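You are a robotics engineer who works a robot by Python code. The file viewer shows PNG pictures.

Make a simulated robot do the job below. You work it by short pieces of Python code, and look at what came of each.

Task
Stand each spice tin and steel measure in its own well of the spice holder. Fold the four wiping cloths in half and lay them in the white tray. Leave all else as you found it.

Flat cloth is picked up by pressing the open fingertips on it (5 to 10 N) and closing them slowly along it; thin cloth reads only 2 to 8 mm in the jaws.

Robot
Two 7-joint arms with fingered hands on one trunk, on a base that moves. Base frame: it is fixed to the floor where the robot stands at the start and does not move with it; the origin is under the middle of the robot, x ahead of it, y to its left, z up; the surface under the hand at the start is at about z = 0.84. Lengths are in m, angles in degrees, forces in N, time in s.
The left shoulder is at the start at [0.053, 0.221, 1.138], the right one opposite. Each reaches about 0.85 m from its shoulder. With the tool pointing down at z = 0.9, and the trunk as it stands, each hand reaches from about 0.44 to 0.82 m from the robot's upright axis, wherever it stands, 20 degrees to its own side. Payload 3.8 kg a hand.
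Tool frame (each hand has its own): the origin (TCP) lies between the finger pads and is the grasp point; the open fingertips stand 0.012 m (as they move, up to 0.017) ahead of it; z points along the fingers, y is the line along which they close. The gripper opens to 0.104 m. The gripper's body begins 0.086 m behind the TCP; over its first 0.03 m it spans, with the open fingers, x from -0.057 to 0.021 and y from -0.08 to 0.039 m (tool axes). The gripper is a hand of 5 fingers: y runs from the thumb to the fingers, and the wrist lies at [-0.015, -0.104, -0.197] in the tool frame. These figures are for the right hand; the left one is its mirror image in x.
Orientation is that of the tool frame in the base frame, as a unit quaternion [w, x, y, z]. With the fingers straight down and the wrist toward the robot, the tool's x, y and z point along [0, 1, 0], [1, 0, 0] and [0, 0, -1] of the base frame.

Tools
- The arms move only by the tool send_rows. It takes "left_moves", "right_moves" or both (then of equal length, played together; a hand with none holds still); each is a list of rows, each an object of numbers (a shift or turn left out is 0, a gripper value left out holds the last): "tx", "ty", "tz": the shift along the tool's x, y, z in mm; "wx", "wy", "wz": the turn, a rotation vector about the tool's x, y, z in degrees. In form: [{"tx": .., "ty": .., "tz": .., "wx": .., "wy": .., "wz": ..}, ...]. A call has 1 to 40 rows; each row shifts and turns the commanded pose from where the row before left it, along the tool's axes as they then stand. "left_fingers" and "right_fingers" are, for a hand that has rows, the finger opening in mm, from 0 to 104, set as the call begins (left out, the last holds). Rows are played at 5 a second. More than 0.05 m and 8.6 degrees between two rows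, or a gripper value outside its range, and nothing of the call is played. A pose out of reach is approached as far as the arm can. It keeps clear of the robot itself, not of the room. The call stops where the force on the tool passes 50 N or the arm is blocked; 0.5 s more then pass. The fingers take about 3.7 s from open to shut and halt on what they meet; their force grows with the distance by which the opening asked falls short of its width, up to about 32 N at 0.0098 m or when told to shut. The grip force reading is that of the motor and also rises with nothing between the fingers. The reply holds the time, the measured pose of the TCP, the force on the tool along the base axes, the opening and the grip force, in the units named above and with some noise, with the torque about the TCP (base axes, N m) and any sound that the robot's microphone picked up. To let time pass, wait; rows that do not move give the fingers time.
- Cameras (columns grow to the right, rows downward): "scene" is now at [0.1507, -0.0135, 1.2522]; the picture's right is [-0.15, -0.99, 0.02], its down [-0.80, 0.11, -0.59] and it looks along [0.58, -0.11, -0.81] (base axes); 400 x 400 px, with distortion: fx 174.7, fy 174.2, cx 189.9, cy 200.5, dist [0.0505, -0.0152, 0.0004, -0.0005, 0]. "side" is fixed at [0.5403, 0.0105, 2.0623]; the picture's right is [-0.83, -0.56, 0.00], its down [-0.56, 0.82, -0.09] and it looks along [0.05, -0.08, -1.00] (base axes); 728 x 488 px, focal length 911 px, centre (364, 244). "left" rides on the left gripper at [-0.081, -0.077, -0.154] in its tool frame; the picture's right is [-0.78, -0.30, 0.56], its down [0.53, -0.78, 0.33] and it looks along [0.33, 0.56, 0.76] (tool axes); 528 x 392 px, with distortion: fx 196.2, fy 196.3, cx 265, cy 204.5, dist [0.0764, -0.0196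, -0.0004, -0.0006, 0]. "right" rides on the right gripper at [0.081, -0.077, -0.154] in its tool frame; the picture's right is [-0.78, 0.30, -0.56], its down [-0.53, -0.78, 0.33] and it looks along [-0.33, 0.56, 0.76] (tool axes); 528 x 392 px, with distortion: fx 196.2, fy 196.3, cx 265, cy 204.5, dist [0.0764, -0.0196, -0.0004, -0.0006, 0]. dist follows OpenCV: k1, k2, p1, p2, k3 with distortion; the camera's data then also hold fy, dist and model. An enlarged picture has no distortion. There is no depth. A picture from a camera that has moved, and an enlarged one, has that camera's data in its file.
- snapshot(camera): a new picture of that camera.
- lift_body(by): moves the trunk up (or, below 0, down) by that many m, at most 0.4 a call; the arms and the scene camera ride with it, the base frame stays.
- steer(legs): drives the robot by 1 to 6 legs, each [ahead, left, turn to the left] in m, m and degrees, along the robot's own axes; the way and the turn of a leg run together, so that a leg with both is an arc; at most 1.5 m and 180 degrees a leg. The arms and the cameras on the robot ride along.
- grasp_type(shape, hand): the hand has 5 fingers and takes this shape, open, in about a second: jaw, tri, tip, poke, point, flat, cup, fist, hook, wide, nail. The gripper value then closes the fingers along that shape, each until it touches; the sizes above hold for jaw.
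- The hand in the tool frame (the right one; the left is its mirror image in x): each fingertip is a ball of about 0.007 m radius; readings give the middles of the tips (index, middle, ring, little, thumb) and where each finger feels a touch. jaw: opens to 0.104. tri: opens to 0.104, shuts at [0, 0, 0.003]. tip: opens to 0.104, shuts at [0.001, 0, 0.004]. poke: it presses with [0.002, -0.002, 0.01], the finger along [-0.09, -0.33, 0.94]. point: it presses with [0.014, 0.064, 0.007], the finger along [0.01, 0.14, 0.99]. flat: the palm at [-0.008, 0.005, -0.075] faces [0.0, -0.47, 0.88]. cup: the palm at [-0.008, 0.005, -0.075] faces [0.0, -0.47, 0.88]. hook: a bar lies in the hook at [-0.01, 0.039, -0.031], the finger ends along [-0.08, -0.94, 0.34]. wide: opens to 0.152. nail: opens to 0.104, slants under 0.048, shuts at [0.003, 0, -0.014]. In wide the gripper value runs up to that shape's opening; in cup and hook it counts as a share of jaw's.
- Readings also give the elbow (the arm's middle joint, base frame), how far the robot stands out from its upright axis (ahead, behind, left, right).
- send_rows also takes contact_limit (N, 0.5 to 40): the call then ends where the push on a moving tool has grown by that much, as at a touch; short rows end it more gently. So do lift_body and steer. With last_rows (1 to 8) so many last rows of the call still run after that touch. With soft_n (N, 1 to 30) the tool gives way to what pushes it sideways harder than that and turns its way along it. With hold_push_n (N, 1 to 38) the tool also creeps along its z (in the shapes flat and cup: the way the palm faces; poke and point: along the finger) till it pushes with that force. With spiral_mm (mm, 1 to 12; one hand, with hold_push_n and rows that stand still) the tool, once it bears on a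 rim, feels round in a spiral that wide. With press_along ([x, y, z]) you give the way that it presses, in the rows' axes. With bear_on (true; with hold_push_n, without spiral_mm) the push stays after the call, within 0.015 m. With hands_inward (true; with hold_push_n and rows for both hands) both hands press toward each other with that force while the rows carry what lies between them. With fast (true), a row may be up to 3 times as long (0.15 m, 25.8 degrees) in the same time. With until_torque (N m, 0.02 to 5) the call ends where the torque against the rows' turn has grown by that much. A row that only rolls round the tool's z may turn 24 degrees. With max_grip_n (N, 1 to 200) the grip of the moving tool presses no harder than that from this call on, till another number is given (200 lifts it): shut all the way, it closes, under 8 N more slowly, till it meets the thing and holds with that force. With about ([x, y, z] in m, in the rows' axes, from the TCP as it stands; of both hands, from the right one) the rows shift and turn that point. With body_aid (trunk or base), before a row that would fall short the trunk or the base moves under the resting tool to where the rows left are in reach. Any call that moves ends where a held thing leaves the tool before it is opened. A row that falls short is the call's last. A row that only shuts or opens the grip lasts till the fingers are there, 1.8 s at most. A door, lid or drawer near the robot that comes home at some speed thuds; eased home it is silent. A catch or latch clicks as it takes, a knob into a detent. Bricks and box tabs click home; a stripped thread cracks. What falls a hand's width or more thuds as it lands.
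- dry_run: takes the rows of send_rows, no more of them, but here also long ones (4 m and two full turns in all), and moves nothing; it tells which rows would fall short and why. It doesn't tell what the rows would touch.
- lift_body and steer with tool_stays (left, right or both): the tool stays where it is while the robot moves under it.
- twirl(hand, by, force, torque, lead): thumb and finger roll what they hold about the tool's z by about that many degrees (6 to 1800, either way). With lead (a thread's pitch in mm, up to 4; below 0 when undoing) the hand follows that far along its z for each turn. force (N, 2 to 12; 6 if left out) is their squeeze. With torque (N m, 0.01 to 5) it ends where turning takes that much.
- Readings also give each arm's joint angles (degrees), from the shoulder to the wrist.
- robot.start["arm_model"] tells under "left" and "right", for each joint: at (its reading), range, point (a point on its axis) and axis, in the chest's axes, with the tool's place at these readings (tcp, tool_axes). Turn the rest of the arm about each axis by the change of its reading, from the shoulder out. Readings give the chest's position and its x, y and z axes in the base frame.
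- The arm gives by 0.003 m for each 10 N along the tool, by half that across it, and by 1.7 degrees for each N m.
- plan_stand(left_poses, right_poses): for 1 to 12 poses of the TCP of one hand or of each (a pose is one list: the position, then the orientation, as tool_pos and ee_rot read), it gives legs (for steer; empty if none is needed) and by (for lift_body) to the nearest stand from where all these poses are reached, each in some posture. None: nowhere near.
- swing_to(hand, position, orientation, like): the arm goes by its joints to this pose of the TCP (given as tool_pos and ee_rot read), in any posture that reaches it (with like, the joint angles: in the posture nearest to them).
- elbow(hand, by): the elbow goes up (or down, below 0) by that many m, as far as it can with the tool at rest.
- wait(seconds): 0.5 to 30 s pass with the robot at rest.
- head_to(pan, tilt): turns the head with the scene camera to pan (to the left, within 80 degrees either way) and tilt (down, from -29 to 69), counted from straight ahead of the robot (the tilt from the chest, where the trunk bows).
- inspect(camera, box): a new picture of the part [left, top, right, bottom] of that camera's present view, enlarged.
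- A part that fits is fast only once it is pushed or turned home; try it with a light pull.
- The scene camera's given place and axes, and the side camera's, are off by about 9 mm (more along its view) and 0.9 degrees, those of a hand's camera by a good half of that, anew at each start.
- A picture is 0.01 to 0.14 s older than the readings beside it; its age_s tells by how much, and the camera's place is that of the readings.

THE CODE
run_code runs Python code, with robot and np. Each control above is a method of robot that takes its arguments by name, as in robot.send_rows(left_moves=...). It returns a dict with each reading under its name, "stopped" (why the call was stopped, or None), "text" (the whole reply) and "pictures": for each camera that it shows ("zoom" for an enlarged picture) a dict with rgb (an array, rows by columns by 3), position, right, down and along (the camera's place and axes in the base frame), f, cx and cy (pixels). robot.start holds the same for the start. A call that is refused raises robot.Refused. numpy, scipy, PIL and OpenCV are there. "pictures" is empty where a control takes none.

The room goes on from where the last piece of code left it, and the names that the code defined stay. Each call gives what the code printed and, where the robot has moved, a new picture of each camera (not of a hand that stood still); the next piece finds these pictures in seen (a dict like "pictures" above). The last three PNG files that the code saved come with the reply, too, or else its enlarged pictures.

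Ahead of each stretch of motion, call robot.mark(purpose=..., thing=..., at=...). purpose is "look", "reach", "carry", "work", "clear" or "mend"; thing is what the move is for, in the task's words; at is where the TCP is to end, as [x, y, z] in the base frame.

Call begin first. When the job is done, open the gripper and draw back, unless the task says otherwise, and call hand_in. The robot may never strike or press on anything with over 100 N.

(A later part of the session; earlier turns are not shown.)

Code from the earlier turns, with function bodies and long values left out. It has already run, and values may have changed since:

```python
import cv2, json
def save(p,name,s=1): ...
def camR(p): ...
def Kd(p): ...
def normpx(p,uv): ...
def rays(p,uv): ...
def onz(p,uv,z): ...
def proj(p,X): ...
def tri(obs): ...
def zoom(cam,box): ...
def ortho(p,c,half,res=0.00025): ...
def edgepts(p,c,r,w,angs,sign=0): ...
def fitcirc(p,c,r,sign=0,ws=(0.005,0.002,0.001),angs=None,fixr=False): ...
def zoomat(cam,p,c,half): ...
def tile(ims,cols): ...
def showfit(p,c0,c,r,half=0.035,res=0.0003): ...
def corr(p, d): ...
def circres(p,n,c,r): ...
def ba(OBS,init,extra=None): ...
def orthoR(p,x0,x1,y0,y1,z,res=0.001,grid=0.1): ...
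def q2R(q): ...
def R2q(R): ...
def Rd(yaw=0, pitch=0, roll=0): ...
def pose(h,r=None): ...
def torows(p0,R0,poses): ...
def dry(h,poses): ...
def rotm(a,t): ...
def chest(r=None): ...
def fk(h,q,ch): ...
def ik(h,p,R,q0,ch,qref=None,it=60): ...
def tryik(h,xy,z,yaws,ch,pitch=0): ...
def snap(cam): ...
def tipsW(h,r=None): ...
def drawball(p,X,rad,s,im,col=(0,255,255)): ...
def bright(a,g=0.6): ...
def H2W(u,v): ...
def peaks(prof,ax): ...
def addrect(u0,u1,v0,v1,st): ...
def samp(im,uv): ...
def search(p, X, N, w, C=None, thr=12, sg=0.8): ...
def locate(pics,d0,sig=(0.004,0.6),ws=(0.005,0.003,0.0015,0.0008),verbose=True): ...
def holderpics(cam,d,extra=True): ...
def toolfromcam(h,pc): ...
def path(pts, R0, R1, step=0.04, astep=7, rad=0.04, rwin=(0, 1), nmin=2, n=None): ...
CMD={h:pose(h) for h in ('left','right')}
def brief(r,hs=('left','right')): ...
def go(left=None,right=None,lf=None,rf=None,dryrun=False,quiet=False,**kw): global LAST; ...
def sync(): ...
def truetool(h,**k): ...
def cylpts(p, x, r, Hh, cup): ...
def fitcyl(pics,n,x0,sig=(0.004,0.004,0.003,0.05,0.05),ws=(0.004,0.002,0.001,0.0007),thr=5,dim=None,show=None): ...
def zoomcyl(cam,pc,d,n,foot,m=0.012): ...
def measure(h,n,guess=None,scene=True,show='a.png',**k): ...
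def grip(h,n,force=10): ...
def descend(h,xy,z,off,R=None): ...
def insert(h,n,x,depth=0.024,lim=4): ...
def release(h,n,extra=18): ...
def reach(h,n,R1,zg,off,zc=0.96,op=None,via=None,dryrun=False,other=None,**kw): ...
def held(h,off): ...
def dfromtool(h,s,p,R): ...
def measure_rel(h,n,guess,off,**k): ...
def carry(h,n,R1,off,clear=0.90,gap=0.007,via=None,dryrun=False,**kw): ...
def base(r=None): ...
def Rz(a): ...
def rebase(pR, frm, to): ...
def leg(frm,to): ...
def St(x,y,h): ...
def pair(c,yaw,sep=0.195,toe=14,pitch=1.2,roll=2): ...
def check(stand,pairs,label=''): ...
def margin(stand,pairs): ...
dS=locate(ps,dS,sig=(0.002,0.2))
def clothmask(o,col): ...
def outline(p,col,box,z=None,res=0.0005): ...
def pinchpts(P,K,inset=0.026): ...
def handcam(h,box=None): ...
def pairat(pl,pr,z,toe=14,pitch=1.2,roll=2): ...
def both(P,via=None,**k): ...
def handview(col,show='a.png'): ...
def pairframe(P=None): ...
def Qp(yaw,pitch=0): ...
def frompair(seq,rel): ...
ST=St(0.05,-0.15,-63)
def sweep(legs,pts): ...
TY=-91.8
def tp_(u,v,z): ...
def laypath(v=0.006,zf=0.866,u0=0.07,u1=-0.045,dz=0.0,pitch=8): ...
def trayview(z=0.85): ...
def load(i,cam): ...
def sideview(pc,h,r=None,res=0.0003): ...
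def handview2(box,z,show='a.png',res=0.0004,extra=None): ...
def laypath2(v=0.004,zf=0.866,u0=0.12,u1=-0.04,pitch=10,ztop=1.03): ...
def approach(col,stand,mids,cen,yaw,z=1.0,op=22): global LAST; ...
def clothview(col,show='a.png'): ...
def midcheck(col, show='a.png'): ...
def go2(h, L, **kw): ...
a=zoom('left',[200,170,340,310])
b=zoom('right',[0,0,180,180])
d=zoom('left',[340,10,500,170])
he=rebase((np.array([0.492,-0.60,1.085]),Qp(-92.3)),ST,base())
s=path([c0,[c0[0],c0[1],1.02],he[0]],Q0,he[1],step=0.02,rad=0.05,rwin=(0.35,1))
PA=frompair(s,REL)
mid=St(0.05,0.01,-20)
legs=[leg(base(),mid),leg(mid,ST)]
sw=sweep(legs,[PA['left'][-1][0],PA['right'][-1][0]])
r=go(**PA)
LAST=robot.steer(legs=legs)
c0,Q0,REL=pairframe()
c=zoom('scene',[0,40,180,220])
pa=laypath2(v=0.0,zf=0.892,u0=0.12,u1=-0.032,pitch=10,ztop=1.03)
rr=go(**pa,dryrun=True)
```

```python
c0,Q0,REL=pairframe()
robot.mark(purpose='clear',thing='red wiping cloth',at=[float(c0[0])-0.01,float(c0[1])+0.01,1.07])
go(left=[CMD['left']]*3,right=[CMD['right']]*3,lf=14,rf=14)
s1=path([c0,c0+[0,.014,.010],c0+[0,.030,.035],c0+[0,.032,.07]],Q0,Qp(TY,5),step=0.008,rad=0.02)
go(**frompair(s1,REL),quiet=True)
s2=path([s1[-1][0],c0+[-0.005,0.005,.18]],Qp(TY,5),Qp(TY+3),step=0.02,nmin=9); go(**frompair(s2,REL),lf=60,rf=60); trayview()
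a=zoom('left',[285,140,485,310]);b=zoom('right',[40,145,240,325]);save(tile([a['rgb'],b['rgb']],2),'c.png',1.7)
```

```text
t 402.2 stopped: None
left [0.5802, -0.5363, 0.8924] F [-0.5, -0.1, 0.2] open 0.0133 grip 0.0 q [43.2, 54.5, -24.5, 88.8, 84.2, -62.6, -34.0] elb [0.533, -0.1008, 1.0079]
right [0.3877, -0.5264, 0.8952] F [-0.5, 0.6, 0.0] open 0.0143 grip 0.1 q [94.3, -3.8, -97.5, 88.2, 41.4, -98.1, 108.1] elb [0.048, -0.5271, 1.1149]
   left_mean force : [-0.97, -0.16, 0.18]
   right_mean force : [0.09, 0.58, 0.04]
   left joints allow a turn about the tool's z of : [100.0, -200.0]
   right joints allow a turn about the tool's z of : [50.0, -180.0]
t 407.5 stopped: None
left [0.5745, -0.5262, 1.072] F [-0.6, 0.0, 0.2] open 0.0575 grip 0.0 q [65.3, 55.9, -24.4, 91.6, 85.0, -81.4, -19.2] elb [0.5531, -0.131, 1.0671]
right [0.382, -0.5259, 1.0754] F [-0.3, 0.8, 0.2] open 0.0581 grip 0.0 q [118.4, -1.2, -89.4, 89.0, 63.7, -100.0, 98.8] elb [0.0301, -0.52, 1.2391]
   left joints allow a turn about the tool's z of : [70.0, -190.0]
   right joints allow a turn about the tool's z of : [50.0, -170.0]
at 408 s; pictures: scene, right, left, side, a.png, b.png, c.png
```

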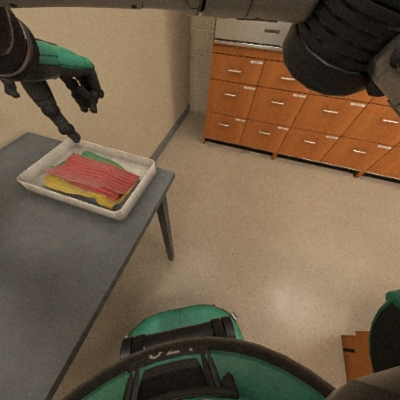

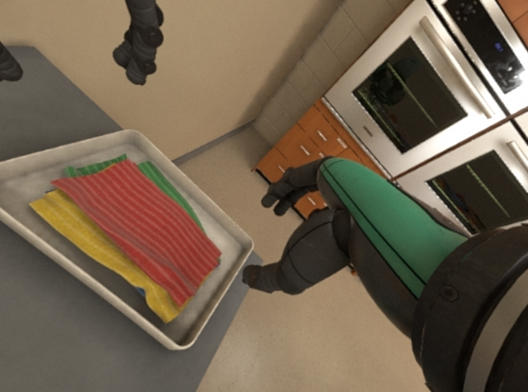

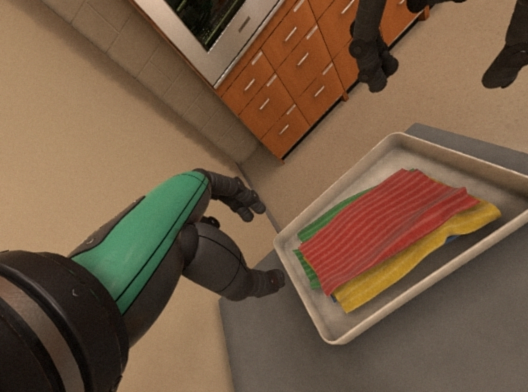

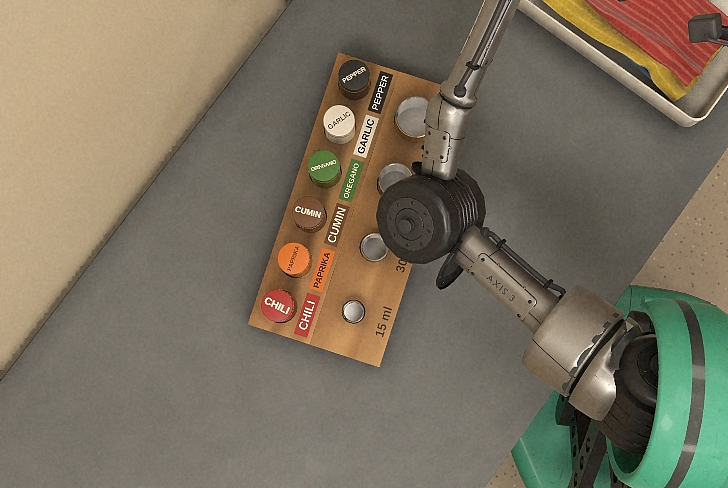

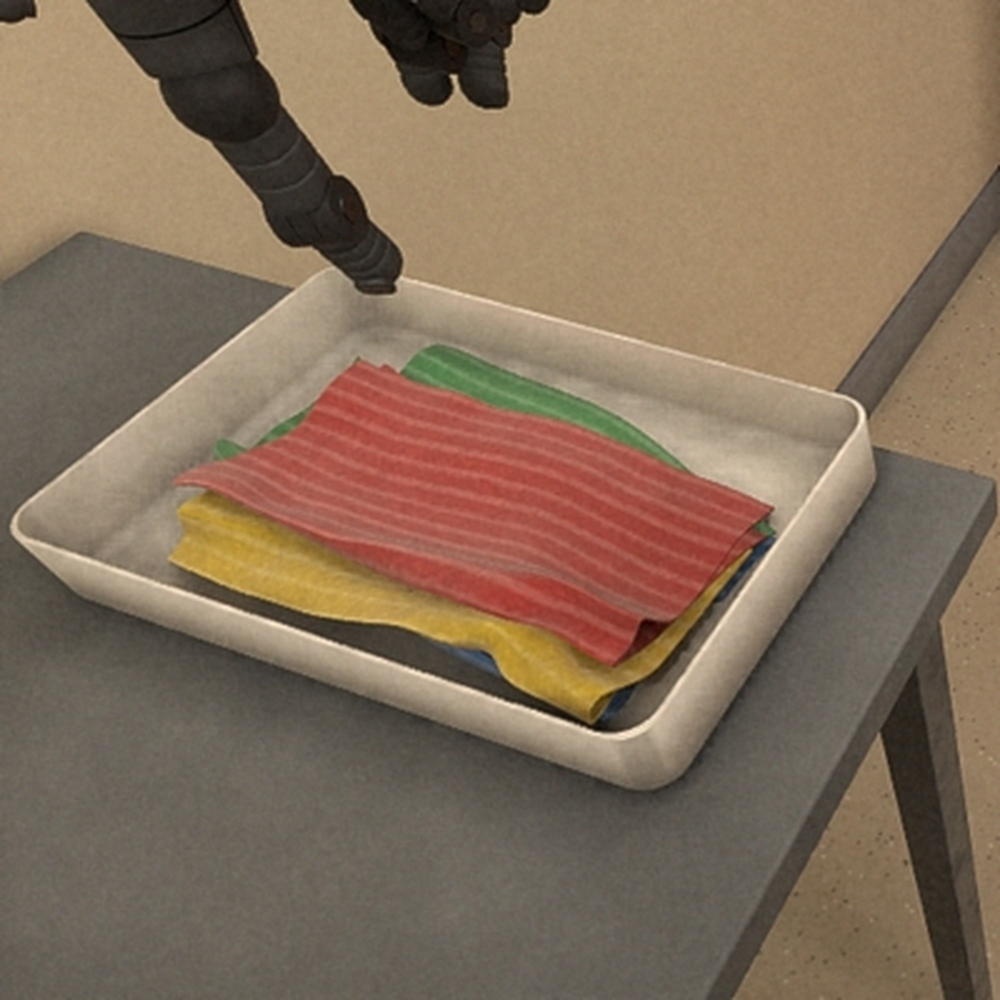

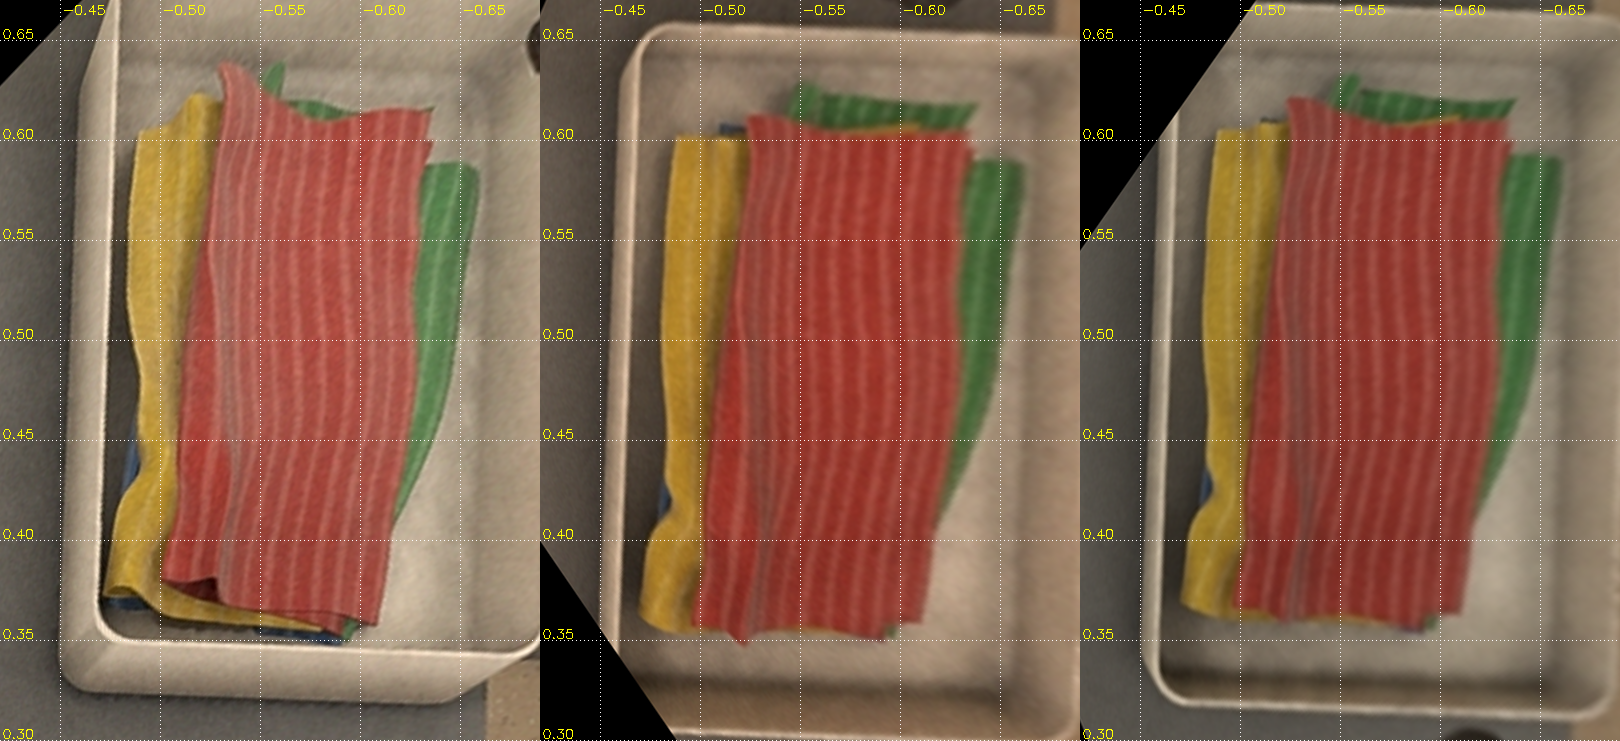

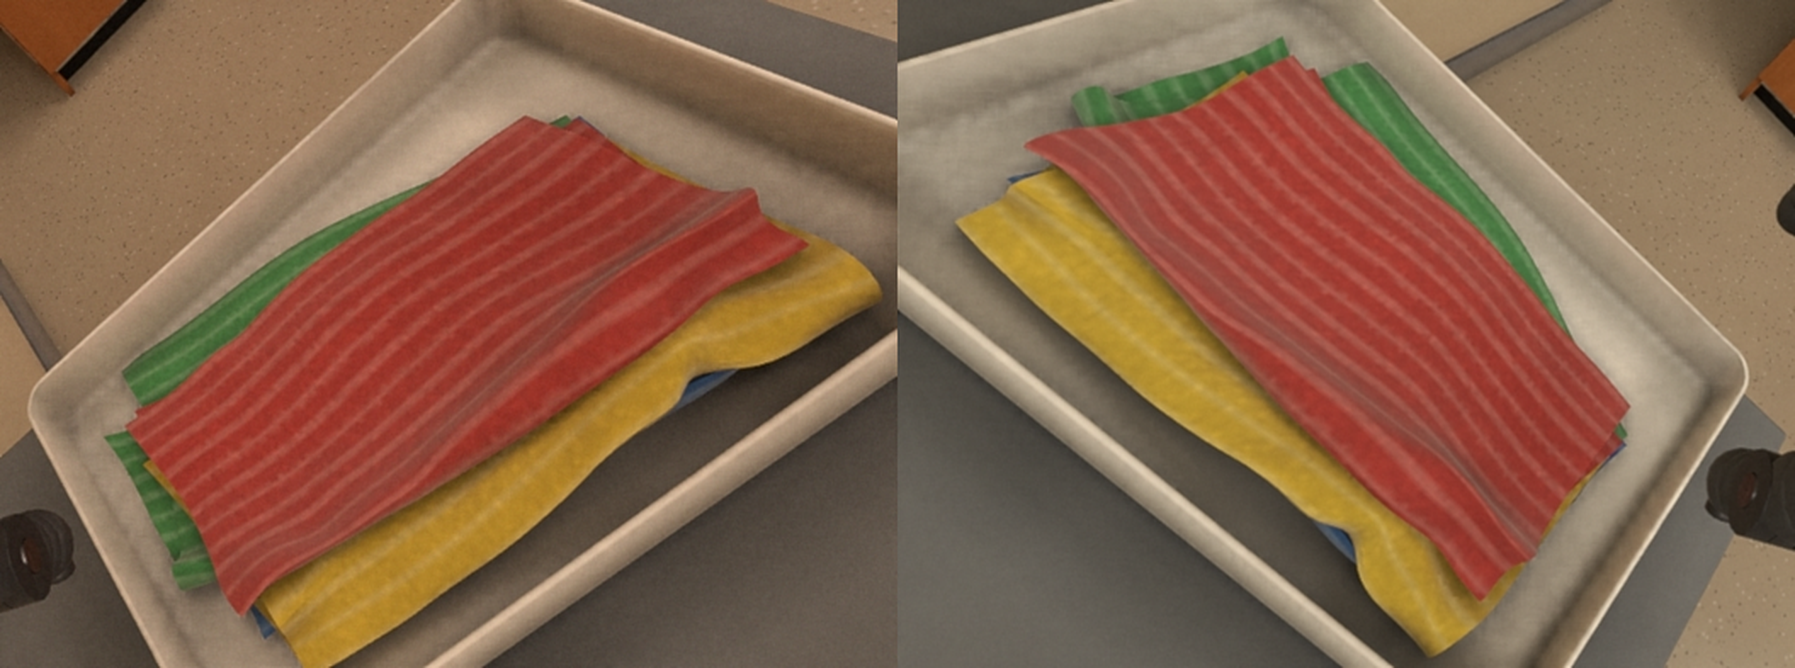

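```python
A=handcam('left',[285,140,485,310]);B=handcam('right',[40,145,240,325]);C=corr(zoom('scene',[15,120,175,230]),dS)
for k,(a,b,c) in {'red fold L':((243,614),(1025-898,146),(172,485)),'red fold R':((808,244),(1483-898,600),(614,666)),'red ridge R':((755,189),(1535-898,556),(642,619)),'red top L':((126,427),(1292-898,55),(358,360)),'red top R':((526,116),(1630-898,407),(773,508))}.items():
    X,e=tri([(A,np.array(a)/1.7),(B,np.array(b)/1.7),(C,np.array(c)/2.5)]);print(k,np.round(X,3),np.round(e,4))
z=zoom('side',[200,30,520,390]);save(z,'a.png',2);save(snap('side'),'b.png')
```

```text
red fold L [ 0.605 -0.514  0.874] [0.0011 0.0016 0.0006]
red fold R [ 0.367 -0.491  0.869] [0.0016 0.0018 0.0004]
red ridge R [ 0.362 -0.511  0.879] [0.0017 0.0022 0.0009]
red top L [ 0.604 -0.627  0.859] [0.0009 0.0013 0.0006]
red top R [ 0.36  -0.61   0.847] [0.0014 0.0017 0.0006]
at 408 s; pictures: a.png, b.png
```

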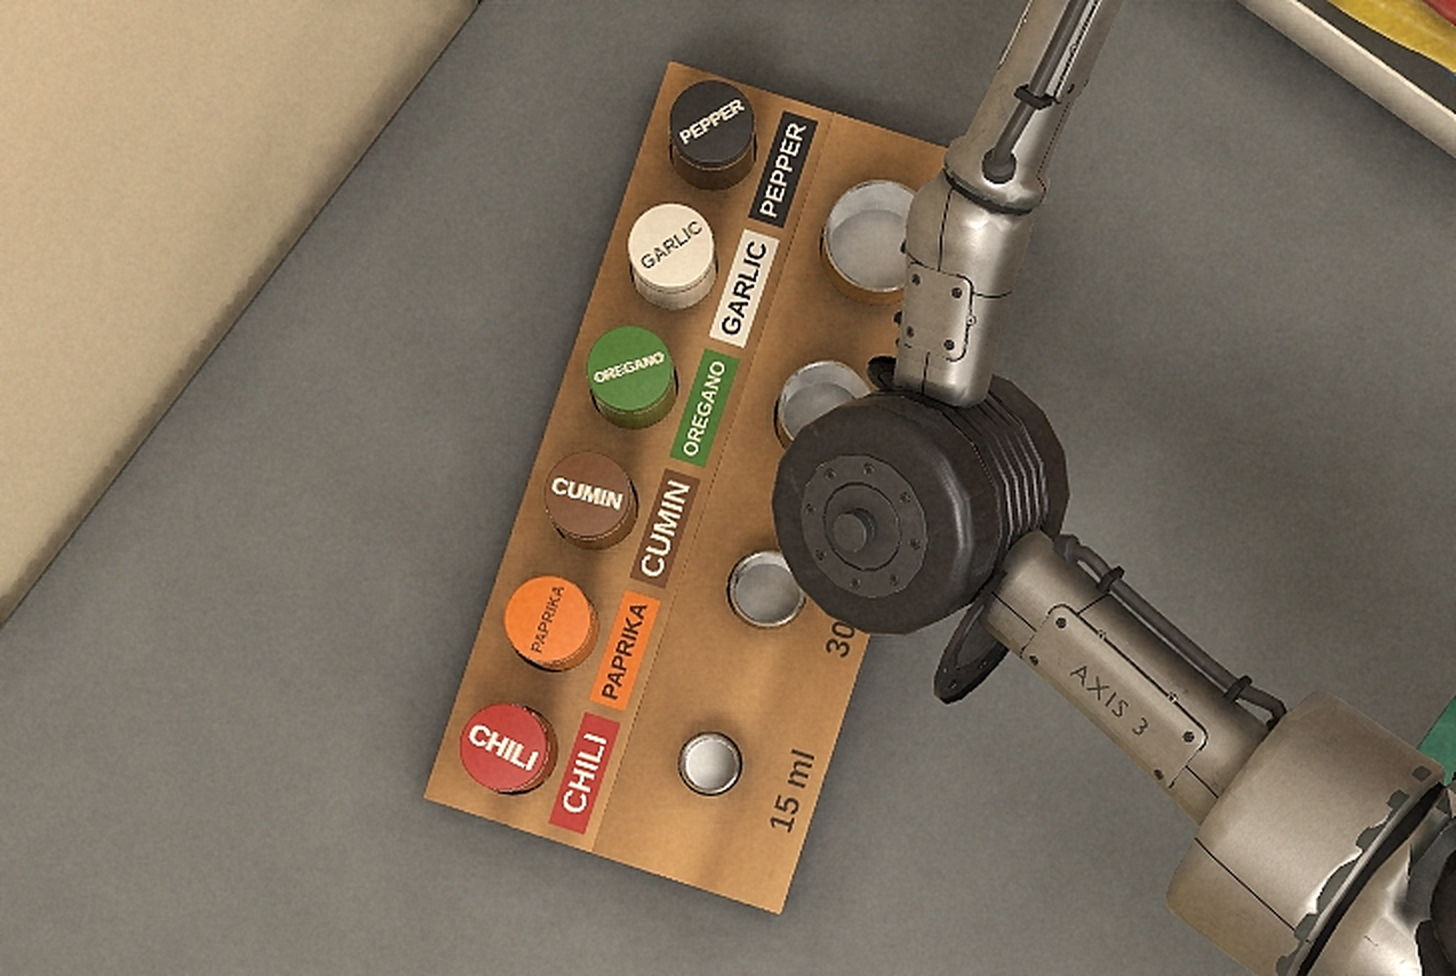

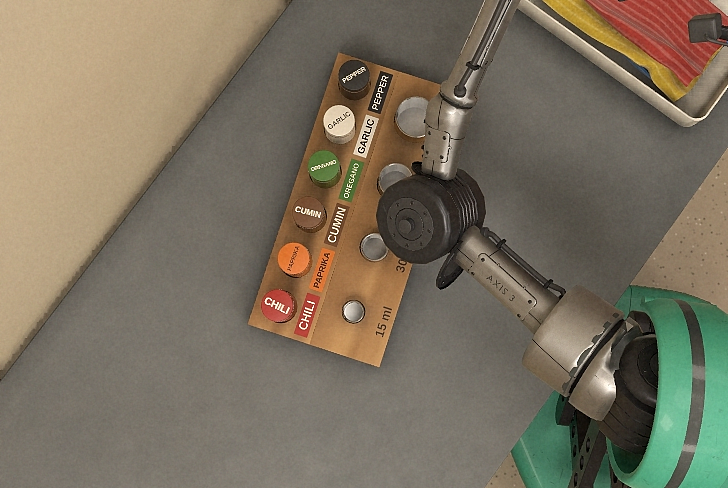

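Request:
hand_in()

```text
Handed in.
```

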